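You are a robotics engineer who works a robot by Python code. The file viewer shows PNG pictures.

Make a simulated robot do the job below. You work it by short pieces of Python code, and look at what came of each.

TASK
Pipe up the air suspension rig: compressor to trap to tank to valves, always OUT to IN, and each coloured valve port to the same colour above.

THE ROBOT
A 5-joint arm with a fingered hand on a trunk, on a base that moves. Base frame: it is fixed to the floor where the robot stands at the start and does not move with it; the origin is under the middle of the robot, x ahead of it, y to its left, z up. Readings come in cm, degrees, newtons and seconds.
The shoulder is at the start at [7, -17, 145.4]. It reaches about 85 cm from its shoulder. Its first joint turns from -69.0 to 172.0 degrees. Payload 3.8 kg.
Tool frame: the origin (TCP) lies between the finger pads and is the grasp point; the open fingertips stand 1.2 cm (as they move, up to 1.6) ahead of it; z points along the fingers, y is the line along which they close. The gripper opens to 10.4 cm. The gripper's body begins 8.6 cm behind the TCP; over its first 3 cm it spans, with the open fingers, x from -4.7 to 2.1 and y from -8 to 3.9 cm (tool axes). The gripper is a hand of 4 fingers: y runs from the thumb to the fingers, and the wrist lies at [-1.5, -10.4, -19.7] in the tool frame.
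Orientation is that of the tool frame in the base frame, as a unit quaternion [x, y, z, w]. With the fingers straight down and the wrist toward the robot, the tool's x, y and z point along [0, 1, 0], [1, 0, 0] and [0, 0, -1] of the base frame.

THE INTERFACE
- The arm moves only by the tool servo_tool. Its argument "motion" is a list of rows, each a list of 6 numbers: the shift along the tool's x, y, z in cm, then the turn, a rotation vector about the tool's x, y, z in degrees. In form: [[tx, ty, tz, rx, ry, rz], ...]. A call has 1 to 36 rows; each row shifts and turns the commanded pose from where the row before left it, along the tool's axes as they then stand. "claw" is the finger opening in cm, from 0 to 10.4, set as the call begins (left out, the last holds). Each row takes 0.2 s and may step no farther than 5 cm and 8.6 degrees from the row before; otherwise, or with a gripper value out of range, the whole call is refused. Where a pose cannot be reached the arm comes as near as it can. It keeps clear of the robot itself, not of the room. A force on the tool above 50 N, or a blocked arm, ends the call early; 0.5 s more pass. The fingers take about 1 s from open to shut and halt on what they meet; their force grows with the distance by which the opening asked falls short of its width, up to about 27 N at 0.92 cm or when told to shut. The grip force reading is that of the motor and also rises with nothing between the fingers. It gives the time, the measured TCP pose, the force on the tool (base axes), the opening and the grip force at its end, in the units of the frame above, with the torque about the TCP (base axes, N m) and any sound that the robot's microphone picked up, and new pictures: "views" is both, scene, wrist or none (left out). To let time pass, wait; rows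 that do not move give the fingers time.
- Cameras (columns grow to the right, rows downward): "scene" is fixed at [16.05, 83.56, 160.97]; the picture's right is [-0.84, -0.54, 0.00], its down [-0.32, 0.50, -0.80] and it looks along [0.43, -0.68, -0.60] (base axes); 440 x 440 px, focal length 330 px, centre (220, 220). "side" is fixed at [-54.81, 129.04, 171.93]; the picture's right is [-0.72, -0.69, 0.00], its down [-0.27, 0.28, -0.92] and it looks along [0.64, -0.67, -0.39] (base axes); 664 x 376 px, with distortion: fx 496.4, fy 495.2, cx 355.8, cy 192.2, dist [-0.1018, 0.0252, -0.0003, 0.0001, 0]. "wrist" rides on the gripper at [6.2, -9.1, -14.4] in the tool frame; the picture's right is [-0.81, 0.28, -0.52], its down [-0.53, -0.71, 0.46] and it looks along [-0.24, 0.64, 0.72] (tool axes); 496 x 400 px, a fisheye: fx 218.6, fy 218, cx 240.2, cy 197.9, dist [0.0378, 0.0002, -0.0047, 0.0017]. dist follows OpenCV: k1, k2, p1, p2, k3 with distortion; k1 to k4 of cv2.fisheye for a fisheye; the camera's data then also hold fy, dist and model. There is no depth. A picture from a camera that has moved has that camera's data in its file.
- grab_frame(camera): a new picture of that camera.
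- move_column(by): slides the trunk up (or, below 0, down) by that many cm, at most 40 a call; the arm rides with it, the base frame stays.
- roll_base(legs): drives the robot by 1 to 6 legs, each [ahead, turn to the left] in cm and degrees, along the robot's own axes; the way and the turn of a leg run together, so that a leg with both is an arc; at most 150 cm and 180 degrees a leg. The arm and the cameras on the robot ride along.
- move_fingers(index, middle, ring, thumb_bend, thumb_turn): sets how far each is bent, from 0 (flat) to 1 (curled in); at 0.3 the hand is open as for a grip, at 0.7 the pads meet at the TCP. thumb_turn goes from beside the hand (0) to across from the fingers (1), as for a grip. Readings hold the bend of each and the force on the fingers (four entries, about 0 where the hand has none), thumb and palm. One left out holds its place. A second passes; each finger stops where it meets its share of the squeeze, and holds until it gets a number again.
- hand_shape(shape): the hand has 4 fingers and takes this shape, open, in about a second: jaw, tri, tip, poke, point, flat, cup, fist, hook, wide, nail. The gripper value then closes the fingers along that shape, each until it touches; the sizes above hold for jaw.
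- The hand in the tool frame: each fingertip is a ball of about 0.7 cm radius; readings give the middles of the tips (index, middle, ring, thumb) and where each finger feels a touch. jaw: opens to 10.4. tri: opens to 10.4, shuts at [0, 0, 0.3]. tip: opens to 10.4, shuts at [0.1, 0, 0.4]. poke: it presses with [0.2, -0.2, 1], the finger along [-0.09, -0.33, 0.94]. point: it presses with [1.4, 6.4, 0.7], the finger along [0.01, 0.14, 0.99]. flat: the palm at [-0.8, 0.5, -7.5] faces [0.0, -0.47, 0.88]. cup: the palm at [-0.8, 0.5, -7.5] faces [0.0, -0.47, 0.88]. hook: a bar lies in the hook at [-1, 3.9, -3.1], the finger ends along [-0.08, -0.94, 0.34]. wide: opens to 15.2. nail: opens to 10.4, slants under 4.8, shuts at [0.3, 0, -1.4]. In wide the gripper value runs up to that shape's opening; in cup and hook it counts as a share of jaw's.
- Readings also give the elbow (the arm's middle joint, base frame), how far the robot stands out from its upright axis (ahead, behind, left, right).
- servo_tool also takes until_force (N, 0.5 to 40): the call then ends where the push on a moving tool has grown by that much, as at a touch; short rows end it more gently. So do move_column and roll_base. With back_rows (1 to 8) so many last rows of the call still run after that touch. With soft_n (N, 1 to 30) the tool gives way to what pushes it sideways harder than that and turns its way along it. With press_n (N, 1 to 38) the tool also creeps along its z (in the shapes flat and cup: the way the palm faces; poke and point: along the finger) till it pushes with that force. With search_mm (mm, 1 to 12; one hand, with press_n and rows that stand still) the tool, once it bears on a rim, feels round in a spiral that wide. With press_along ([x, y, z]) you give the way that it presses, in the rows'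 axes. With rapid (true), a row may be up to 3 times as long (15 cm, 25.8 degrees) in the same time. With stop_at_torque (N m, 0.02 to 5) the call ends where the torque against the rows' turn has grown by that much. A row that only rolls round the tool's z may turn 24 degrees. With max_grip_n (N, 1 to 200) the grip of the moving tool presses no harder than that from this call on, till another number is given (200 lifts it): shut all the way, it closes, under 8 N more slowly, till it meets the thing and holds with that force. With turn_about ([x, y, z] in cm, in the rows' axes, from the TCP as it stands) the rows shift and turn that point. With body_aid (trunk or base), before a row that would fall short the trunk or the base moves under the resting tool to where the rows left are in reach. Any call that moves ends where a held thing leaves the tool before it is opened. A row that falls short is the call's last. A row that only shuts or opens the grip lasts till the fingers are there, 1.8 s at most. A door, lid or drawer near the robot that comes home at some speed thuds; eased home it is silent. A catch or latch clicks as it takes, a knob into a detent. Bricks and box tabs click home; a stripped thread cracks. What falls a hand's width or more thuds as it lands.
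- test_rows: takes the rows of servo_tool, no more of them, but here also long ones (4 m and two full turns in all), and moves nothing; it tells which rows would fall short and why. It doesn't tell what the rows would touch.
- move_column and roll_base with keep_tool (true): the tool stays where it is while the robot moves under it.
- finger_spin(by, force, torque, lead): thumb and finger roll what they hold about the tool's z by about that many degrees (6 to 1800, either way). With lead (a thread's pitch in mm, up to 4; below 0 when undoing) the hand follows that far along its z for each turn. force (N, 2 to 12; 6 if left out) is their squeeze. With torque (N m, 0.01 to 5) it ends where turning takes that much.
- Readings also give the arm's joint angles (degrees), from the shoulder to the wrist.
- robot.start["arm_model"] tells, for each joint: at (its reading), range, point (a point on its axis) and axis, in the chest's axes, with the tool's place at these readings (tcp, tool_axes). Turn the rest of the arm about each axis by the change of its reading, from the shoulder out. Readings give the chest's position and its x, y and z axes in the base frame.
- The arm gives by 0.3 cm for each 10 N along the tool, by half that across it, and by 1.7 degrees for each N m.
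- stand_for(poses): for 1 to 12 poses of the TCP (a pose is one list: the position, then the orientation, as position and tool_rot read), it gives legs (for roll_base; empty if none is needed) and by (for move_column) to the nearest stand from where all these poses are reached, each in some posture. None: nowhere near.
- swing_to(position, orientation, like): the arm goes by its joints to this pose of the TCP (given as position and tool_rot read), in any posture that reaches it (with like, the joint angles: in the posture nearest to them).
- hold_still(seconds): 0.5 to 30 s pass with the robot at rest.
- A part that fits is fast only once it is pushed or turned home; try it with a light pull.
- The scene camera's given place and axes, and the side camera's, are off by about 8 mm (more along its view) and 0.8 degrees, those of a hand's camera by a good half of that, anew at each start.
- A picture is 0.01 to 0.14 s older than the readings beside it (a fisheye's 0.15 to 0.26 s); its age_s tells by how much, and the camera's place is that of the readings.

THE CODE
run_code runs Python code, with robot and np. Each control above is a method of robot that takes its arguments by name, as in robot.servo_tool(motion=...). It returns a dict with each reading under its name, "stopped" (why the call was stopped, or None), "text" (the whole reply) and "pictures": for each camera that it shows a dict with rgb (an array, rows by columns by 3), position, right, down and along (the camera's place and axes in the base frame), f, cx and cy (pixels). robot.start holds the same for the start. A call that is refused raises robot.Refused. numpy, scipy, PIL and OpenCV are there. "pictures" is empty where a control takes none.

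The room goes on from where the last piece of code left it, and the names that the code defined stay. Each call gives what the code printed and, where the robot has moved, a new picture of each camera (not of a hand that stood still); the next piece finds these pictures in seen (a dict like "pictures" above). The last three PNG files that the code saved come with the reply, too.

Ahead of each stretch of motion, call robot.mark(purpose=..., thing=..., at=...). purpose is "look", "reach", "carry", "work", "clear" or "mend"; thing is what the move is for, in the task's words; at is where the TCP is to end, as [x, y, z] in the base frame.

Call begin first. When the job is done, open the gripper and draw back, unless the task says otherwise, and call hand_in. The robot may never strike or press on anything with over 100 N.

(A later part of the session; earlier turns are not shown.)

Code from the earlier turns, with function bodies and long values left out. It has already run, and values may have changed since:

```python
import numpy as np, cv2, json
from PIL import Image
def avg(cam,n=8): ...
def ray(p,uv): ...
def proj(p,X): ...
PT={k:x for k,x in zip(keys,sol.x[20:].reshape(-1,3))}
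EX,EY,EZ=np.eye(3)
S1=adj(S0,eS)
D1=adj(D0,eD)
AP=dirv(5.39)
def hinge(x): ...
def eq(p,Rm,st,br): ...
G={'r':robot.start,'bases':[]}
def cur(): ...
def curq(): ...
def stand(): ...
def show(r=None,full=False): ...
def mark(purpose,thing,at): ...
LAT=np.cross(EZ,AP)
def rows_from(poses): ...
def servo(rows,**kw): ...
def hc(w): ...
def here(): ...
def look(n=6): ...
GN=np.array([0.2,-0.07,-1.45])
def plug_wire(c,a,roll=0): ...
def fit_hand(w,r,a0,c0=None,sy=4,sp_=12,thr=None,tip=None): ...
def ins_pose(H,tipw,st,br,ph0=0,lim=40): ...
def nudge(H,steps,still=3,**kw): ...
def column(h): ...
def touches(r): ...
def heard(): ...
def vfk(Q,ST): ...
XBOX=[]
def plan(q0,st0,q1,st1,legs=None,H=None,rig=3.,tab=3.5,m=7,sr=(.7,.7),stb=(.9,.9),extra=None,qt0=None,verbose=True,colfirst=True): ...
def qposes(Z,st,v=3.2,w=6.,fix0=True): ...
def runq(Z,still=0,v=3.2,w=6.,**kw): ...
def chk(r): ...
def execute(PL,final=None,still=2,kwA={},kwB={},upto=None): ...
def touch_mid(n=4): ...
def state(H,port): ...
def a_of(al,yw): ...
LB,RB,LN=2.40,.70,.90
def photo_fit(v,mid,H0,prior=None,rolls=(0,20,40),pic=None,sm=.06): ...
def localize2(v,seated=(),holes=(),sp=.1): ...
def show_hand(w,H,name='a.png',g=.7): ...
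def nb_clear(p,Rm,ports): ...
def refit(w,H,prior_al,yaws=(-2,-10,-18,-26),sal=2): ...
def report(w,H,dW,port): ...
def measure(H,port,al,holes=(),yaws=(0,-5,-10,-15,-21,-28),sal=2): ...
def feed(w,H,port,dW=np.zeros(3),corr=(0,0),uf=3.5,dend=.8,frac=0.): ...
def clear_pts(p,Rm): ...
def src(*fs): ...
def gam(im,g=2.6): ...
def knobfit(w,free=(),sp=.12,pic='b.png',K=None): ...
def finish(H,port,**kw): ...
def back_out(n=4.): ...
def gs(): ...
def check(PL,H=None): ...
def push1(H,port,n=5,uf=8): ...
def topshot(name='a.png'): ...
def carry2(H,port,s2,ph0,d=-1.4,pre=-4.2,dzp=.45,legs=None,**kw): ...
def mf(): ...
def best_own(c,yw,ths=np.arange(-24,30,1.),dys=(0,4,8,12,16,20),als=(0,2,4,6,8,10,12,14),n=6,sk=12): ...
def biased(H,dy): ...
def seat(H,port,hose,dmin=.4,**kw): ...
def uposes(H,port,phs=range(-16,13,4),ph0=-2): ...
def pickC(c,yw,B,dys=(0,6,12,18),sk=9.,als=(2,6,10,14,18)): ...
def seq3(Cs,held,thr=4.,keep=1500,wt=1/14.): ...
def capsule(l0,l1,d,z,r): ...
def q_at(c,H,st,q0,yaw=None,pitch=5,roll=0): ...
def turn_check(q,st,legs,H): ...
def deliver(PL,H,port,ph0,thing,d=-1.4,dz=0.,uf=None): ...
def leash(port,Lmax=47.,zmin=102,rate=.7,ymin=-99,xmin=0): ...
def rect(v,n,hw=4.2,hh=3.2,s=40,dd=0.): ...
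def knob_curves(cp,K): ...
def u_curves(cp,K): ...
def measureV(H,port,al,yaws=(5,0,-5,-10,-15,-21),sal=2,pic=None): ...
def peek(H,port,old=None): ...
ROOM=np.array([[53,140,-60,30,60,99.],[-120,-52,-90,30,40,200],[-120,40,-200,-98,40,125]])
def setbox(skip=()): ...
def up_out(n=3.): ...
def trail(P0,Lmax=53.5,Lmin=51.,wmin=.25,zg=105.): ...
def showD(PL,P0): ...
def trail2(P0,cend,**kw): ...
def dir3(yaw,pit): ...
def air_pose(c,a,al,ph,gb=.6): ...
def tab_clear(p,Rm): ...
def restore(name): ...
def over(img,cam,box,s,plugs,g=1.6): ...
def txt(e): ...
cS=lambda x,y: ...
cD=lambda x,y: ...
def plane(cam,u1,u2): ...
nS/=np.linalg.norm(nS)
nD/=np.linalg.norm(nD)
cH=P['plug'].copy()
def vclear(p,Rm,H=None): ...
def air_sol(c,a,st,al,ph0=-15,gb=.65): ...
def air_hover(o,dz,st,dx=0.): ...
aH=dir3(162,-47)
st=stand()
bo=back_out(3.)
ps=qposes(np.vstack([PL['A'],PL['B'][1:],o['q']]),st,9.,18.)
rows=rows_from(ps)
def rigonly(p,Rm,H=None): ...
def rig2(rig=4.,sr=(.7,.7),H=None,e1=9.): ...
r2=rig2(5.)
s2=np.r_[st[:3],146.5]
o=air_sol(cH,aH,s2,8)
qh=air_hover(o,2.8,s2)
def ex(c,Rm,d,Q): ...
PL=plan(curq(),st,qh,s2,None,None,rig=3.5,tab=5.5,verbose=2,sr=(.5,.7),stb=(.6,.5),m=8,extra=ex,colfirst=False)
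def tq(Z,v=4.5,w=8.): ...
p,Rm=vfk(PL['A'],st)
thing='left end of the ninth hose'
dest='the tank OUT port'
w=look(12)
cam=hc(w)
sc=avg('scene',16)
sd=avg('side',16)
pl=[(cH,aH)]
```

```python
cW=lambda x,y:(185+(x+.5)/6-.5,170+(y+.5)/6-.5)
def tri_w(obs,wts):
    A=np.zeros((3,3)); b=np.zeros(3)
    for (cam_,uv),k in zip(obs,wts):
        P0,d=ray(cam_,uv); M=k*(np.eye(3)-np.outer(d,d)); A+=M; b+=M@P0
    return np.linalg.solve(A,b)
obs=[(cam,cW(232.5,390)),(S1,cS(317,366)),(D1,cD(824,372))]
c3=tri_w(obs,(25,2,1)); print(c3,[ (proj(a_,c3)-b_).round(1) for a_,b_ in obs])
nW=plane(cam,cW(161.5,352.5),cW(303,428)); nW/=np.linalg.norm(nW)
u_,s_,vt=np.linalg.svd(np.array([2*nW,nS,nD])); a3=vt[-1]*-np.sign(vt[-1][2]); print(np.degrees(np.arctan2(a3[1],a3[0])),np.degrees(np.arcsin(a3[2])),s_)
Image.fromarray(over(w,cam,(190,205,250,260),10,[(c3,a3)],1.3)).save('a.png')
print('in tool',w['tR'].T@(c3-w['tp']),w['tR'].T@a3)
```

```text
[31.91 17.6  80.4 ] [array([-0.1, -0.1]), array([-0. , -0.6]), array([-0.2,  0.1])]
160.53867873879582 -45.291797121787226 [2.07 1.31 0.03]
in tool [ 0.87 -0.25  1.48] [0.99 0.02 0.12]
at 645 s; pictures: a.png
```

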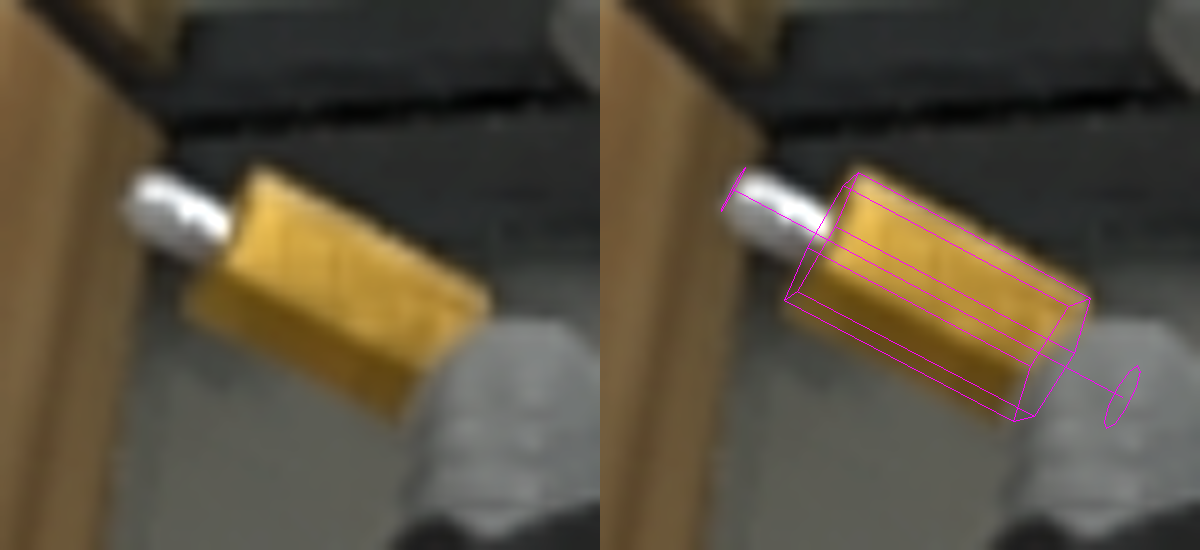

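```python
c3b=c3+w['tR']@np.array([0,-.05,0]); p0,R0=here(); off=(p0+R0@GN)-(w['tp']+w['tR']@GN); st=stand()
o=air_sol(c3b+off,a3,st,7.5,gb=.7); print(o['ph'],o['q'].round(1),off)
Z=np.array([curq()]+[air_hover(o,dz,st) for dz in(1.8,.8,.2)]+[o['q']])
ps=[(p0,R0)]+list(zip(*vfk(Z[1:],st))); mark('reach',thing,o['p'])
servo(rows_from(ps)+[[0]*6]*2,claw=2.2); show()
w2=look(12); cam2=hc(w2); Image.fromarray(over(w2,cam2,(205,190,275,255),8,[(c3b,a3)],1.3)).save('a.png'); print('in tool',w2['tR'].T@(c3b-w2['tp']),w2['tR'].T@a3)
```

```text
-11.793867748002256 [-47.    7.2  72.9  32.  -40.8] [-0.    0.03  0.01]
t 646.2 stop None p [33.51 17.3  80.01] F [0.6, 0.3, -0.1] T [0.01, -0.02, 0.0] w 2.12 gf 0.1 q [-47.1   7.1  72.7  32.6 -41.3] st [  9.79  28.    40.89 146.5 ] fkerr [ 0.16 -0.11  0.01] [-0.02  0.07  0.11]
   > mean force: [0.1, -0.07, 0.29]
   > joints allow a turn about the tool's z of: [0.0, 0.0]
in tool [ 0.95 -0.04 -1.34] [0.99 0.   0.12]
at 646 s; pictures: scene, wrist, side, a.png
```

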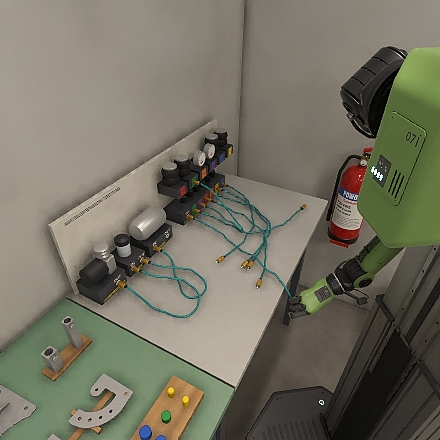

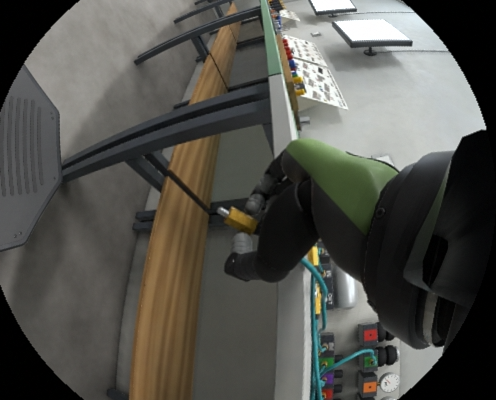

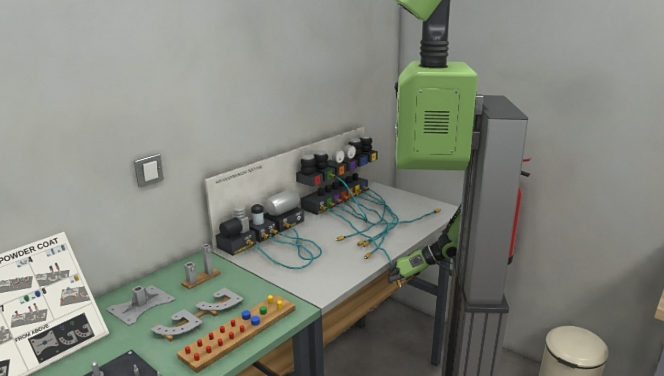

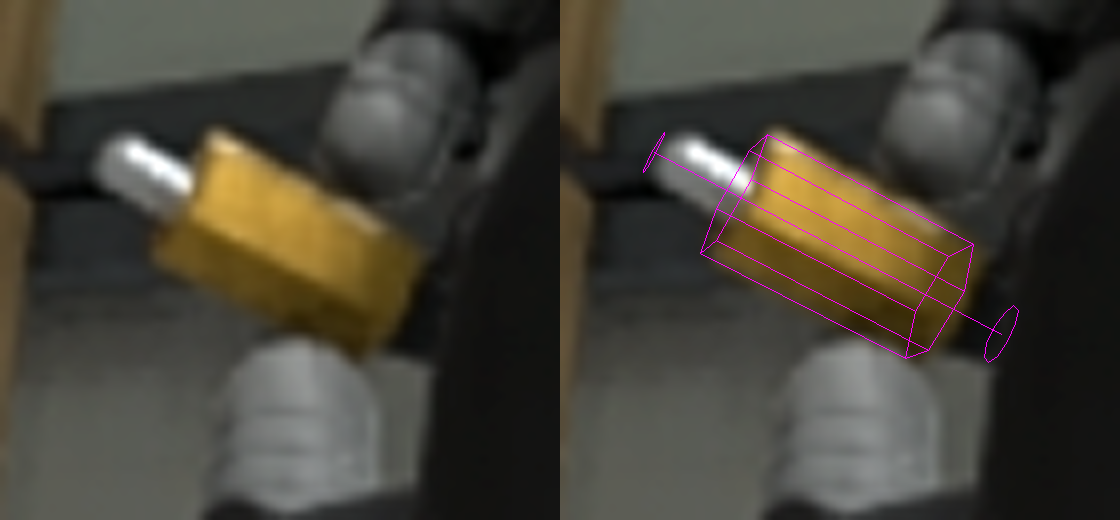

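```python
servo([[0]*6]*2,claw=0,max_grip_n=10); gs()
if touches(G['r'])[0] and touches(G['r'])[3]:
    servo([[0]*6]*2,claw=0,max_grip_n=200); gs()
w=look(10); mid=touch_mid(2); G['occ']=0; al=7
Hc=fit_hand(w,G['r'],a_of(al,0),c0=mid,sy=8,sp_=3); Hc={k:Hc[k] for k in('c','a','tip','al','yaw')}; H=photo_fit(w,mid,Hc,prior=(al,3,Hc['yaw'],6)); show_hand(w,H); print({k:np.round(H[k],2) for k in('c','a','tip','al','yaw')},mid)
```

```text
t 647.7 w 0.73 gf 9.9 touch [0.22, 0.5, -1.39] [0.2, -0.74, -1.48] F [-0.1 -0.1  0.1] tips [0.29, 1.05, -1.42] [0.21, -1.34, -1.44]
t 648.3 w 0.68 gf 26.9 touch [0.38, 0.52, -1.46] [0.27, -0.83, -1.49] F [-0.1  0.   0.2] tips [0.31, 0.85, -1.39] [0.36, -1.18, -1.75]
photo al 4.5 yaw -1.1 roll 39 x [ 0.57  0.09 -0.1 ] sd [1.8 1.5] tip [ 2.98 -0.12 -1.37] noise 36 [(1, 258), (3, 253), (3, 114)]
{'c': array([ 0.89, -0.08, -1.53]), 'a': array([ 1.  , -0.02,  0.08]), 'tip': array([ 2.98, -0.12, -1.37]), 'al': np.float64(4.47), 'yaw': np.float64(-1.06)} [ 0.31 -0.16 -1.48]
at 648 s; pictures: scene, wrist, side, a.png
```

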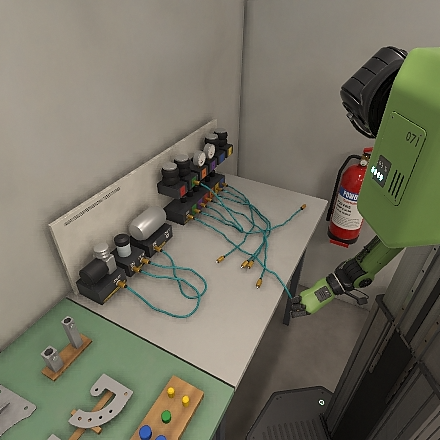

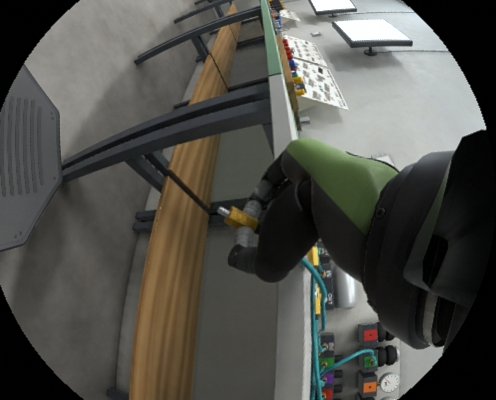

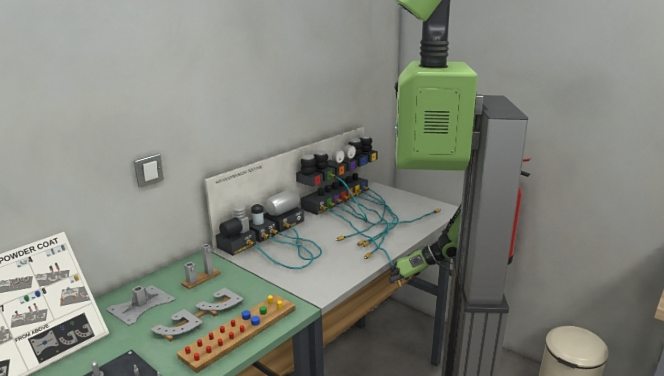

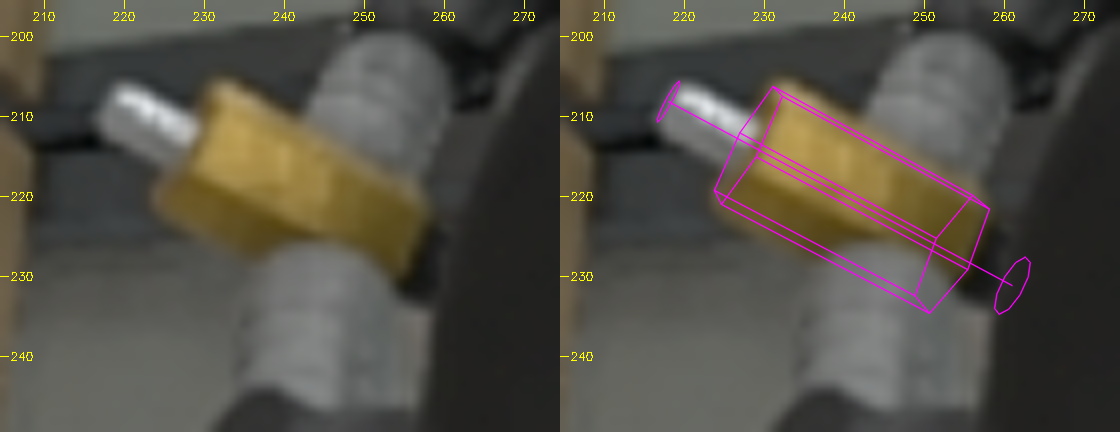

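```python
st=stand(); setbox()
for h in(133,136,139,141,143,146.5):
    s2=np.r_[st[:3],h]; oo=[ins_pose(H,PT['Kout']+d*AP,s2,0,8) for d in(-1.4,0,1.25)]
    print(h,[round(x[2],1) for x in oo],eq(oo[-1][0],oo[-1][1],s2,0)[1].round(),clear_pts(oo[-1][0],oo[-1][1]),round(nb_clear(oo[-1][0],oo[-1][1],['Kin']),1))
C=best_own(np.array([44.8,18.8,85.7]),108,ths=np.array([st[2]]),n=12)
```

```text
133 [4.8, 5.8, 6.8] [ 26.  34.  59. -97. 110.] rig 0.67 (pt 3) table 1.59 (pt 0) 2.2
136 [6.1, 7.1, 8.1] [ 27.  32.  53. -91. 111.] rig 0.67 (pt 3) table 1.57 (pt 0) 2.2
139 [7.6, 8.6, 9.7] [ 29.  31.  45. -84. 111.] rig 0.67 (pt 3) table 1.55 (pt 0) 2.3
141 [8.7, 9.8, 11.0] [ 31.  30.  38. -78. 111.] rig 0.67 (pt 3) table 1.53 (pt 0) 2.3
143 [9.9, 11.2, 12.8] [ 34.  30.  28. -71. 110.] rig 0.67 (pt 3) table 1.50 (pt 0) 2.3
Traceback (most recent call last):
  File "code359", line 4, in <module>
    print(h,[round(x[2],1) for x in oo],eq(oo[-1][0],oo[-1][1],s2,0)[1].round(),clear_pts(oo[-1][0],oo[-1][1]),round(nb_clear(oo[-1][0],oo[-1][1],['Kin']),1))
                   ~^^^
TypeError: 'NoneType' object is not subscriptable
at 648 s; pictures: none, as the robot has not moved
```

```python
s2=np.r_[st[:3],137.5]
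qv=q_at(np.array([62,10,95.5]),H,s2,np.array([-5,40,100,-90,90.]),yaw=40,pitch=0); print(qv.round()); turn_check(qv,s2,[[0,.1]],H)
c0=(lambda p,Rm:p+Rm@GN)(*here()); PV=PT['Vin']-1.2*AP
def exA(c,Rm,d,Q):
    D=np.linalg.norm(c-PV,axis=1)
    return np.r_[hinge(D-np.maximum(47,51.6-.25*d[:,0]))*3,hinge(c[:,1]-np.maximum(11,18.5-.3*d[:,0]))*1.,hinge(np.minimum(102,c0[2]+.85*d[:,0])-c[:,2])*.8,hinge(6-Q[:,1])*.5,hinge(-55-Q[:,0])*.8]
PA=plan(curq(),st,qv,st,None,H,rig=4,tab=5,verbose=2,sr=(.5,.7),stb=(.4,.5),m=9,extra=exA)
p,Rm=vfk(PA['B'],st); a_=Rm@H['a']; print(np.round(np.c_[p+Rm@GN,np.linalg.norm(p+Rm@GN-PV,axis=1),np.degrees(np.arctan2(a_[:,1],a_[:,0])),np.degrees(np.arcsin(a_[:,2])),PA['B']],1)); tq(PA['B'][1:],3.2,6)
```

```text
[ -25.   49.  119. -106.  115.]
[ -25.   49.  119. -106.  115.]
[[62.  10.  95.5  4.6  9.2 34.2 -2.5]
 [62.  10.  95.5  4.6  9.2 34.2 -2.5]
 [62.  10.  95.5  4.6  9.2 34.2 -2.5]
 [62.  10.1 95.5  4.7  9.2 34.3 -2.5]
 [62.  10.1 95.5  4.7  9.2 34.3 -2.5]
 [62.  10.1 95.5  4.7  9.2 34.3 -2.5]]
cost 155 legs None qt None
[[ 31.8  16.7  82.4  30.7   4.6 170.3 -41.8 -51.6   8.   82.5  21.6 -43.6]
 [ 32.2  16.3  85.4  30.2   4.8 175.8 -33.  -56.9  11.  100.9  -4.  -39. ]
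 [ 33.2  15.9  88.6  28.2   4.8 165.  -20.2 -57.1  15.9 115.4 -32.5 -19.4]
 [ 37.2  14.7  92.   22.9   5.9 144.5 -16.4 -52.4  24.5 123.8 -57.6   9.1]
 [ 43.5  13.   95.6  15.7   9.4 114.5 -22.7 -45.   34.  127.  -79.6  41.9]
 [ 52.2  11.4  99.7   9.9  13.4  73.2 -24.  -35.7  42.8 125.2 -96.2  77.4]]
[[  32.2   17.3   81.    51.3  163.   -42.9  -47.2    7.1   72.7   32.6  -41.3]
 [  31.8   16.7   82.4   51.4  170.3  -41.8  -51.6    8.    82.5   21.6  -43.6]
 [  31.8   16.4   84.    51.2  175.2  -38.6  -55.     9.3   92.1    9.7  -43.3]
 [  32.2   16.3   85.4   50.8  175.8  -33.   -56.9   11.   100.9   -4.   -39. ]
 [  32.5   16.2   86.8   50.3  172.   -26.1  -57.5   13.   108.7  -18.5  -30.8]
 [  33.2   15.9   88.6   49.6  165.   -20.2  -57.1   15.9  115.4  -32.5  -19.4]
 [  34.9   15.4   90.3   47.9  155.9  -16.8  -55.2   19.9  120.4  -45.5   -5.9]
 [  37.2   14.7   92.    45.7  144.5  -16.4  -52.4   24.5  123.8  -57.6    9.1]
 [  40.    13.9   93.7   42.9  130.8  -18.7  -48.9   29.3  126.   -69.1   25.1]
 [  43.5   13.    95.6   39.8  114.5  -22.7  -45.    34.   127.   -79.6   41.9]
 [  47.5   12.2   97.5   36.2   95.   -25.6  -40.6   38.6  126.8  -88.8   59.3]
 [  52.2   11.4   99.7   32.4   73.2  -24.   -35.7   42.8  125.2  -96.2   77.4]
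 [  57.1   10.7  101.9   28.9   52.3  -15.8  -30.5   46.1  122.4 -101.7   96. ]
 [  62.    10.   104.5   26.4   34.2   -2.5  -25.2   48.9  119.  -105.7  115. ]]
32 every row is in reach
fingertips at the last pose, as now bent (base frame): [[63.1, 9.3, 104.4], [60.8, 10.0, 108.5], [59.3, 9.4, 109.1], [61.8, 10.9, 104.3]]
at 648 s; pictures: scene, wrist, side
```

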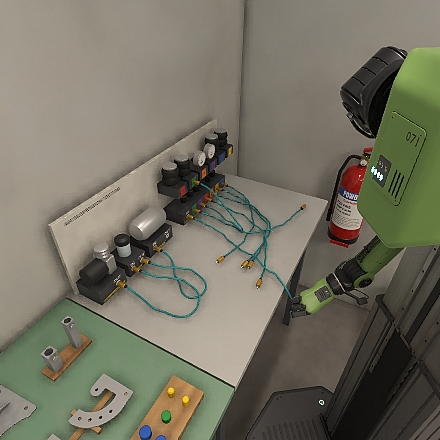

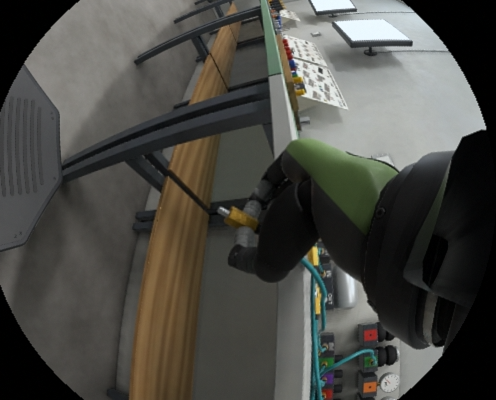

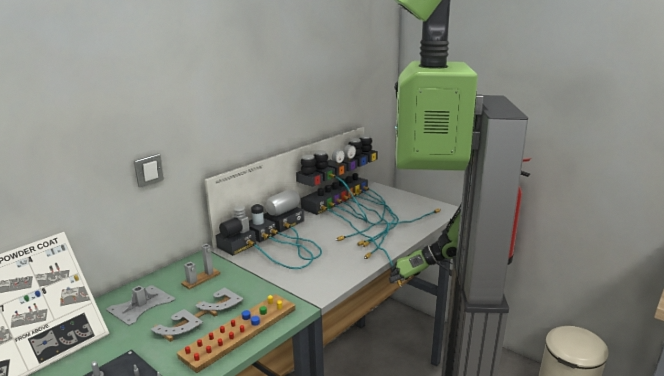

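```python
mark('carry',thing+' to '+dest,PT['Kout']-4*AP-1.4*EZ)
runq(PA['B']); gs(); column(137.5); chk(G['r']); gs(); print(stand()); topshot('b.png')
```

```text
rows 32 clear [17.94 -5.23] every row is in reach
t 655.1 w 0.64 gf 27.1 touch [0.4, 0.65, -1.47] [0.28, -0.69, -1.63] F [-0.2 -0.3 -0.8] tips [0.31, 0.85, -1.39] [0.24, -1.12, -1.62]
t 656.7 w 0.64 gf 27.2 touch [0.39, 0.6, -1.34] [0.24, -0.7, -1.57] F [0.2 0.2 1. ] tips [0.31, 0.85, -1.39] [0.24, -1.12, -1.62]
[  9.79  28.01  40.89 137.49]
[(69.9, 0.65, 2.5), (60.4, 16.41, 4.1), (51.81, 13.61, 8.4), (48.93, -27.89, 3.5), (44.78, 18.79, 3.9), (34.78, -21.18, 9.2)]
at 657 s; pictures: scene, wrist, side, b.png
```

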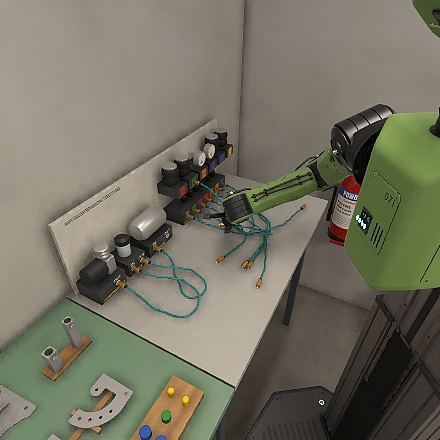

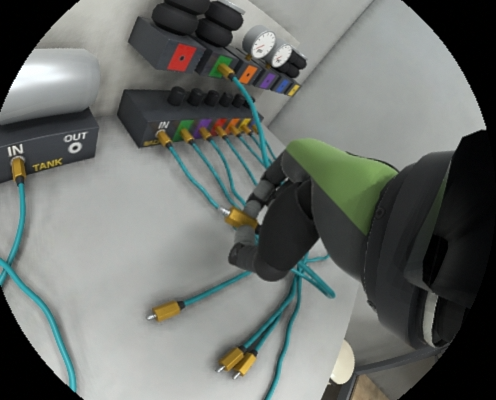

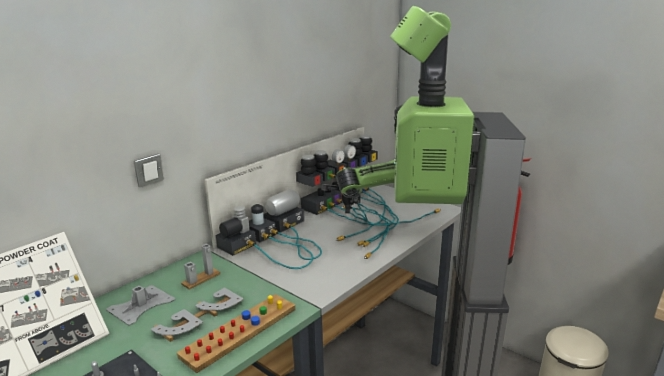

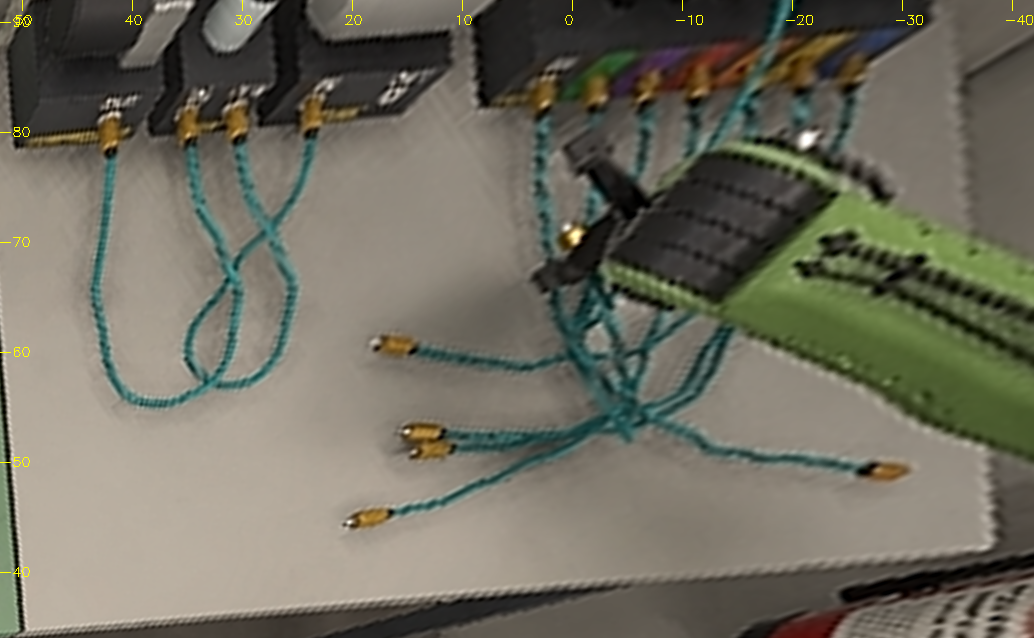

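```python
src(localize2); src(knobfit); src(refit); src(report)
w=look(16); cam=hc(w)
box=(0,110,200,190); s=6; a_=cv2.resize(gam(w['rgb'][box[1]:box[3],box[0]:box[2]],1.2),None,fx=s,fy=s,interpolation=cv2.INTER_CUBIC)
for n in('Kout','Kin','Vin'):
    t=np.linspace(0,2*np.pi,20); ring=PT[n]+.35*(np.outer(np.cos(t),LAT)+np.outer(np.sin(t),EZ)); uv=(proj(cam,ring)-box[:2]+.5)*s-.5; cv2.polylines(a_,[np.round(uv).astype(np.int32)],False,(255,0,255),1)
    if n!='Kout':
        for sg in plug_wire(PT[n]-AP*LB/2,AP,0): uv=(proj(cam,np.array(sg))-box[:2]+.5)*s-.5; cv2.polylines(a_,[np.round(uv).astype(np.int32)],False,(255,0,255),1)
Image.fromarray(a_).save('a.png')
```

```text
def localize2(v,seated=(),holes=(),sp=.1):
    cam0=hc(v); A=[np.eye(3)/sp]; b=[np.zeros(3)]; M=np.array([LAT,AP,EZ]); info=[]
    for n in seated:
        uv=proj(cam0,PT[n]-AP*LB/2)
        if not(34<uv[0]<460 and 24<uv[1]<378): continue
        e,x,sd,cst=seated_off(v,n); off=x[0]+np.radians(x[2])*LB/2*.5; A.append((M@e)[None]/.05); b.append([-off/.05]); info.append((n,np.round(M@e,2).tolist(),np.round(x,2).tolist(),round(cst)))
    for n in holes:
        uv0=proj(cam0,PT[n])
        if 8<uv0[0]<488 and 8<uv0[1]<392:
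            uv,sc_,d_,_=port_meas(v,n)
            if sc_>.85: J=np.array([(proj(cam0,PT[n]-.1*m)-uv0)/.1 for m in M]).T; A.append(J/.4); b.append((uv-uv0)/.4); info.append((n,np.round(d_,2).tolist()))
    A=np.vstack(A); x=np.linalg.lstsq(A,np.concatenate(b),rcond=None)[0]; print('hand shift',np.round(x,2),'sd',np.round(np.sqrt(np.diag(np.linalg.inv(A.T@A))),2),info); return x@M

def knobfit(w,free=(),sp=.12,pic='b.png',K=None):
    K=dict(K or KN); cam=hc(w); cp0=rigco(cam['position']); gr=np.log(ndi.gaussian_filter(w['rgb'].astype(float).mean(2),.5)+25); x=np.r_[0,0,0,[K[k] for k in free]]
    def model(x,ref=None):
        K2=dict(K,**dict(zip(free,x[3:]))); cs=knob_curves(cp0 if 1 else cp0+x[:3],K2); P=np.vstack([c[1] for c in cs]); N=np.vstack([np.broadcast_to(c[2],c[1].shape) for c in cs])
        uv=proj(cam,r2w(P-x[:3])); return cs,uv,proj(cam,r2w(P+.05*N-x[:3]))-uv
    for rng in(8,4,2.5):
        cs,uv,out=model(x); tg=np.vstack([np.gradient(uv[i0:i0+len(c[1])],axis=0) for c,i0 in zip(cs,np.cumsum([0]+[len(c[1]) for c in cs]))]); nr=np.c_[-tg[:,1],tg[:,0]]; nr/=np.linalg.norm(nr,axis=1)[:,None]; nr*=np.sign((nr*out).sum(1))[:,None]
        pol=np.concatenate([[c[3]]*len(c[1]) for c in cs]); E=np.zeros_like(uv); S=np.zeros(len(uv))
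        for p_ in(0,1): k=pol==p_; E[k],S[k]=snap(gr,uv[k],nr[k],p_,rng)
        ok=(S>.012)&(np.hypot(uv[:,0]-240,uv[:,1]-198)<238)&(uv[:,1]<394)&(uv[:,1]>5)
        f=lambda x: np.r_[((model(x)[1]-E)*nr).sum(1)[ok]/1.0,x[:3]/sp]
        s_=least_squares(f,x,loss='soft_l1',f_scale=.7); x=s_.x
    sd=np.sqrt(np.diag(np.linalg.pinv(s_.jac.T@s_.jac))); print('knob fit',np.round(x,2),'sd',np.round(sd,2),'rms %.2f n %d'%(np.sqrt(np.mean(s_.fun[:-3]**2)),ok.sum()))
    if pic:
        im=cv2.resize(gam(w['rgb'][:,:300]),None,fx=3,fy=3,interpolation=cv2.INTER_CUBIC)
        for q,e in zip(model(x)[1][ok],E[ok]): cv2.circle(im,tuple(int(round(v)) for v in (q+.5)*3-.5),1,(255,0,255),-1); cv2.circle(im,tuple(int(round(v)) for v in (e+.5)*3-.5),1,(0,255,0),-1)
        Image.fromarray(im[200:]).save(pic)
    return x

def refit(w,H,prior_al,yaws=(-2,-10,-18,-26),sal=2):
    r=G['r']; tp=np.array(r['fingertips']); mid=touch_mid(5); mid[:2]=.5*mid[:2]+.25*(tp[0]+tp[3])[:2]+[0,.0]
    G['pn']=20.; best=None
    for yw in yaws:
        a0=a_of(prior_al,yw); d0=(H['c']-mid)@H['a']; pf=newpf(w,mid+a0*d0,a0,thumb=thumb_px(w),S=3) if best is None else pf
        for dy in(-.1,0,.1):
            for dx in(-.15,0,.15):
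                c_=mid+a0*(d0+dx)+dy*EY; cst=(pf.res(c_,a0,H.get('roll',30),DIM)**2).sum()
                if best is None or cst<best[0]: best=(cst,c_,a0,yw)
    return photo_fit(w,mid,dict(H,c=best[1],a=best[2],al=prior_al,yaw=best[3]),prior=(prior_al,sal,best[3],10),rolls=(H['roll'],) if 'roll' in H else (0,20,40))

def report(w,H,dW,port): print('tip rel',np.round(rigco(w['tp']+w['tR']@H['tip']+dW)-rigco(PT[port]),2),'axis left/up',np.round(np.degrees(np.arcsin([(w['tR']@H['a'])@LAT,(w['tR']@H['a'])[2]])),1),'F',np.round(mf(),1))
at 657 s; pictures: a.png
```

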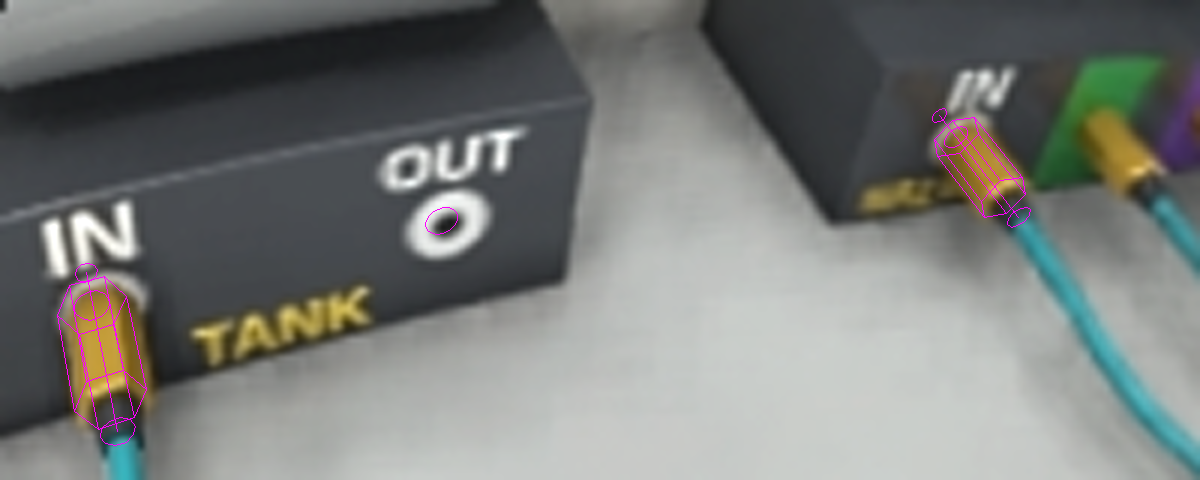

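```python
PL=carry2(H,'Kout',stand(),7,rig=3,tab=2.5,m=4)
deliver(PL,H,'Kout',7,thing+' to '+dest)
w,H,dW=measure(H,'Kout',5.5,holes=('Kout',),yaws=(5,0,-5,-10),sal=2)
```

```text
roll 5.0
cost 37 legs None qt None
[[  64.1   10.6   94.2    4.7    8.    30.    -0.9  -19.5   45.9  112.9 -104.7  114.5]
 [  67.6   12.2   92.1    5.4    6.1   21.9    1.2   -9.3   40.9  101.4 -103.3  114.6]
 [  70.7   14.1   90.2    6.7    4.4   14.5    1.6    0.8   36.7   89.1 -101.7  115. ]
 [  73.4   16.4   88.6    5.1    2.8    7.9    0.8   10.6   33.3   76.2  -99.8  115.8]]
roll 6.0
roll 6.8
B fine: rig [7.1 6.6 6.2 5.7 5.1 4.5 4.  3.5 3.2 2.9 2.4 2.  1.5 1.1] tab [3.9 3.6 3.3 3.  2.8 2.5 2.3 2.1 2.  1.9 1.8 1.7 1.6 1.6]
roll 6.8
roll 6.8
rows 11 clear [2.52 1.6 ] every row is in reach
t 659.8 stop None p [77.56 17.8  86.01] F [0.6, 0.2, -0.6] T [-0.02, 0.02, 0.0] w 0.63 gf 26.6 q [ 21.5  31.7  59.3 -93.  113.7] st [  9.79  28.01  40.89 137.48] fkerr [ 0.2  -0.01  0.06] [-0.02  0.01  0.05]
   > mean force: [-0.26, 0.07, -0.44]
   > touch: [[0.42, 0.61, -1.46], -, -, [0.37, -0.72, -1.52]]
   > joints allow a turn about the tool's z of: [10.0, -30.0]
ff [23.1, 0.1, 0.0, 0.1, 23.1, 0.1] tips [[0.31, 0.85, -1.39], [-0.89, -0.32, -5.75], [-2.52, -0.41, -6.6], [0.24, -1.12, -1.62]] bend [0.75, 1.0, 1.0, 0.5, 1.0]
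t 659.8 w 0.63 gf 26.6 touch [0.42, 0.61, -1.46] [0.37, -0.72, -1.52] F [ 0.1 -0.3 -0.4] tips [0.31, 0.85, -1.39] [0.24, -1.12, -1.62]
photo al 2.5 yaw 2.6 roll 35 x [ 0.61  0.05 -0.03] sd [1.5 1.6] tip [ 3.    0.06 -1.41] noise 30 [(0, 77)]
hand shift [0.06 0.   0.06] sd [0.04 0.1  0.03] [('Kin', [1.0, 0.0, -0.05], [-0.02, 45.53, -2.9], 424), ('Vblue', [0.29, 0.0, -0.96], [0.17, 29.41, -0.51], 5), ('Vyellow', [0.32, 0.0, -0.95], [0.05, 25.74, -0.25], 7), ('Vorange', [0.35, 0.0, -0.94], [0.08, 22.94, -0.87], 13), ('Vred', [0.39, 0.0, -0.92], [-0.09, 7.19, -1.3], 14), ('Vpurple', [0.44, 0.0, -0.9], [0.07, 10.43, -0.77], 15), ('Vgreen', [0.5, 0.0, -0.87], [-0.02, 13.96, -1.55], 20), ('Vin', [0.57, 0.0, -0.82], [0.01, 23.96, -0.83], 23)]
tip rel [-0.27 -1.19  0.09] axis left/up [-4.   1.4] F [ 0.1 -0.3 -0.4]
at 660 s; pictures: scene, wrist, side, a.png
```

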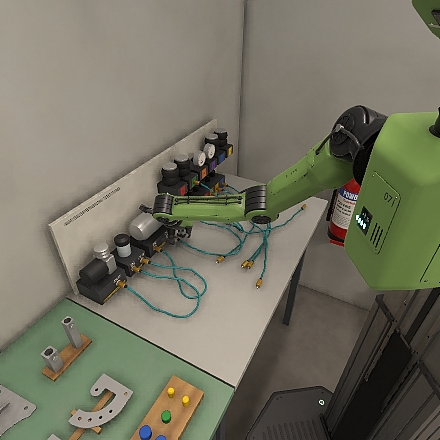

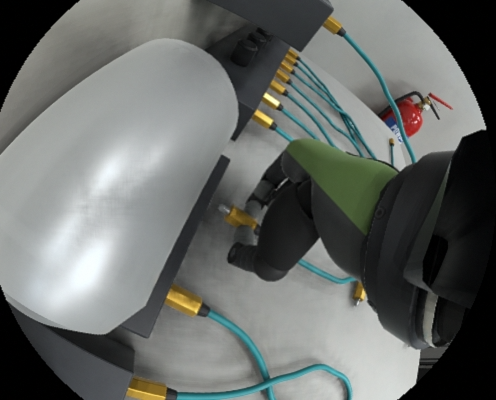

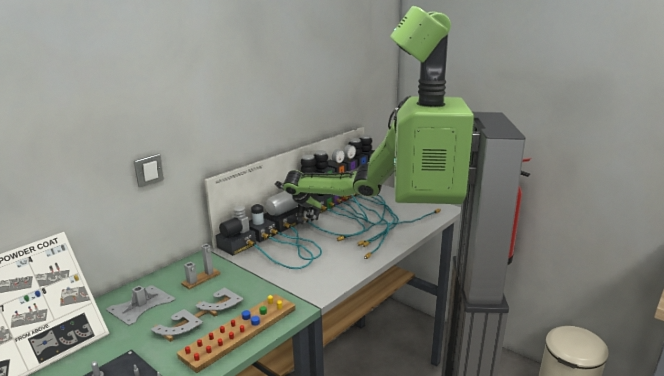

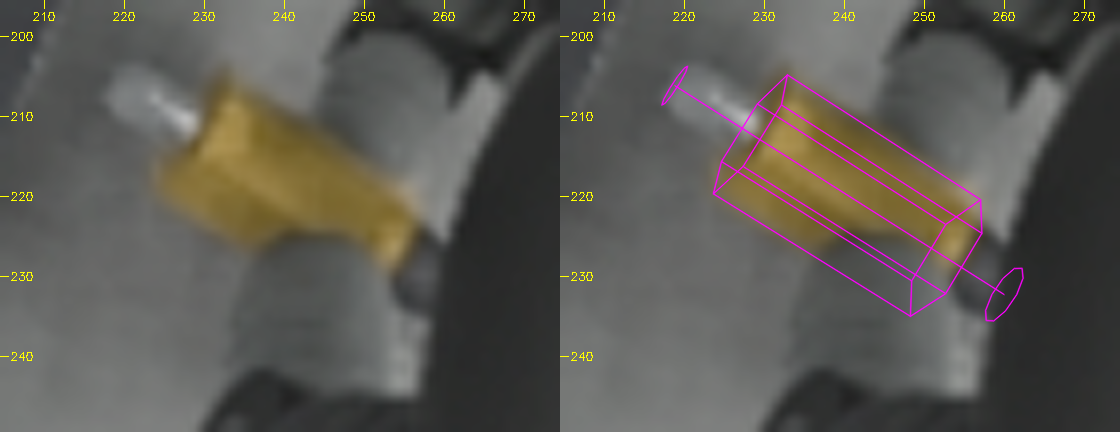

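```python
cam=hc(w); pl=[(PT[n]-AP*LB/2-dW,AP) for n in('Kin','Vin','Vgreen','Tout')]
A_=over(w,cam,(155,275,225,325),8,pl,1.2); B_=over(w,cam,(235,85,305,135),8,pl,1.2)
Image.fromarray(np.vstack([A_,B_])).save('a.png')
```

```text
at 660 s; pictures: a.png
```

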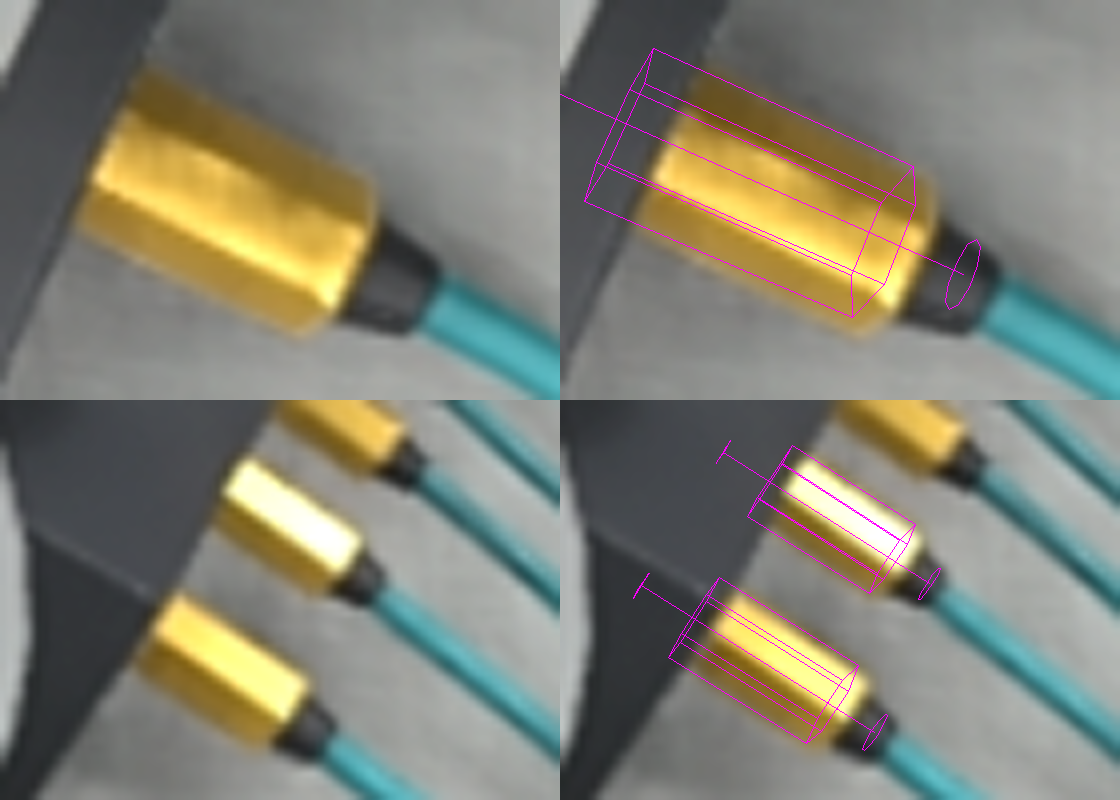

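```python
dW=dW+.2*AP; H=refit(w,H,6,(5,0),.6); report(w,H,dW,'Kout')
feed(w,biased(H,-1),'Kout',dW,uf=4,frac=.8,dend=.85,corr=(.02,.05))
w=look(12); show_hand(w,H)
```

```text
photo al 5.8 yaw 4.9 roll 35 x [ 0.58  0.06 -0.03] sd [0.6 1.5] tip [ 2.96  0.17 -1.25] noise 31 [(5, 86)]
tip rel [-0.36 -1.02 -0.08] axis left/up [-5.9 -2.1] F [ 0.1 -0.3 -0.4]
clear [1.19 1.59]
t 662.7 None | tip [ 0.1   0.16 -0.1 ] F lat/in/up [-2.1 -1.3 -1. ] gf 27.2 w 0.61 [] [0.47, 0.61, -1.36] [0.27, -0.65, -1.5]
['a touch in row 10; it went on from row 12'] 11
at 663 s; pictures: scene, wrist, side, a.png
```

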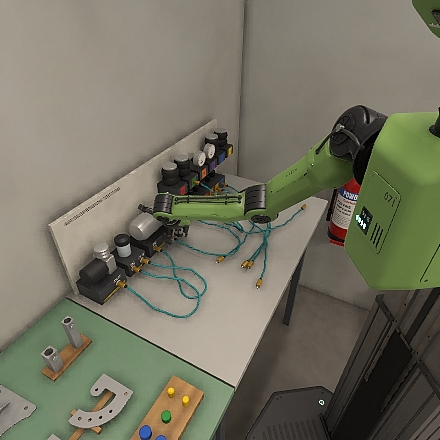

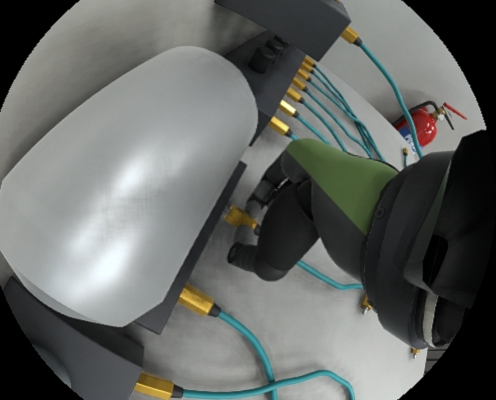

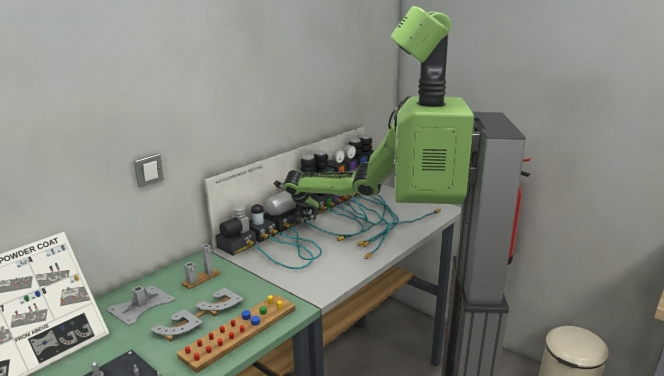

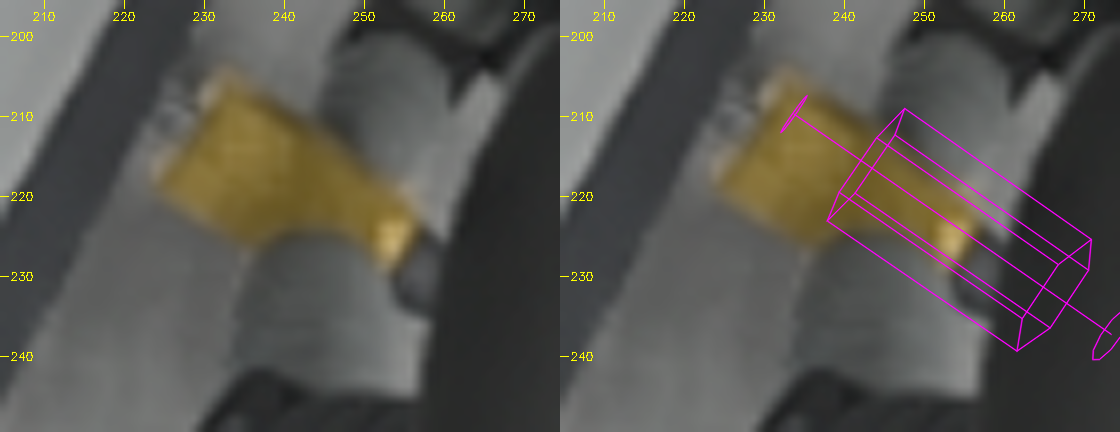

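```python
push1(H,'Kout',n=5,uf=7)
w=look(12); H['segs']=plug_wire(w['tp']+w['tR']@H['c'],w['tR']@H['a'],H['roll']); show_hand(w,H)
```

```text
t 664.8 None | tip [-0.03  0.54 -0.2 ] F lat/in/up [-2.5 -3.9  0.6] gf 26.5 w 0.62 [] [0.34, 0.63, -1.44] [0.28, -0.68, -1.54]
at 665 s; pictures: scene, wrist, side, a.png
```

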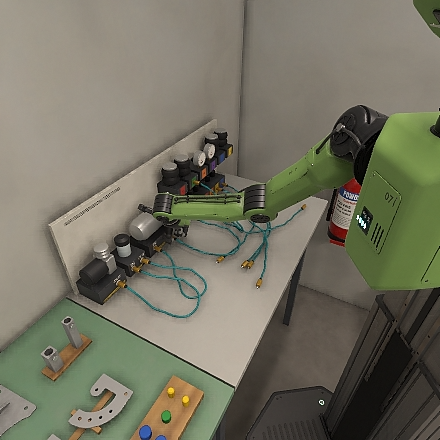

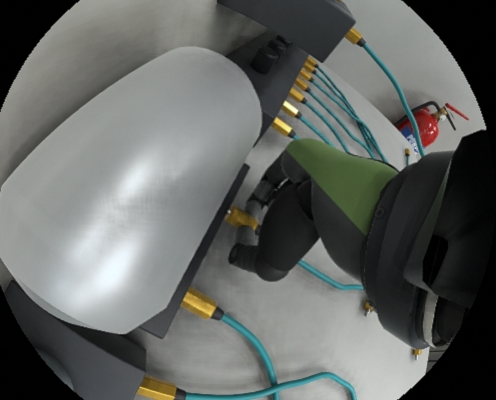

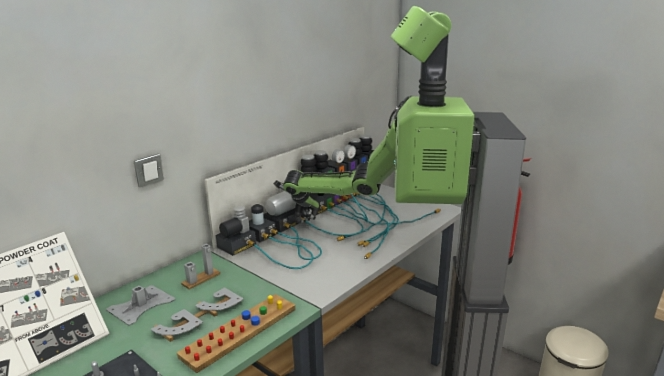

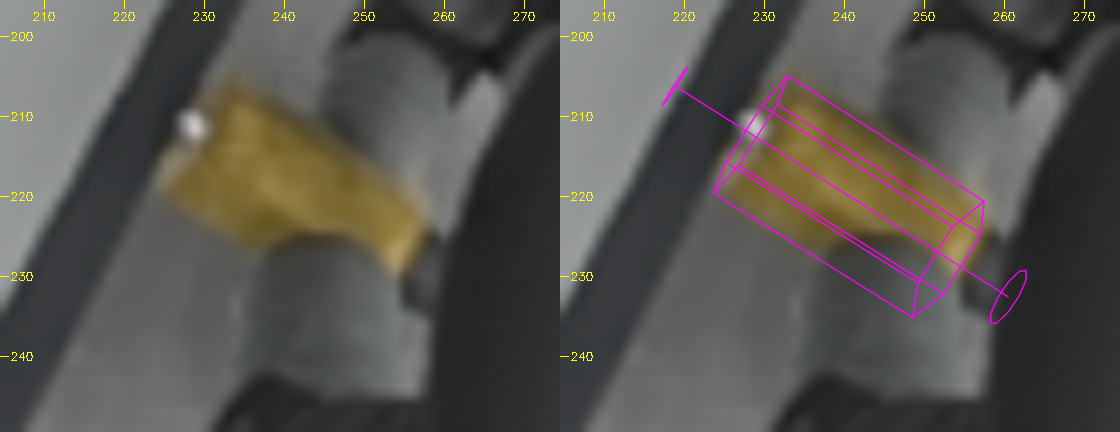

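```python
mark('work','push the plug home into Kout',cur()[0]+1.*AP)
nudge(H,[(-.19*min(1,i/2),.125*(i-1),.02*min(1,i/2)) for i in range(1,12)],still=2,until_force=14); state(H,'Kout')
if heard(): print(finish(H,'Kout',claw=2.2,back=1.5,up=.4))
```

```text
t 667.6 None | tip [-0.14  1.13 -0.42] F lat/in/up [  0.4 -16.3   1. ] gf 27.0 w 0.61 [] [0.31, 0.64, -1.44] [0.05, -0.73, -1.61]
at 668 s; pictures: scene, wrist, side
```

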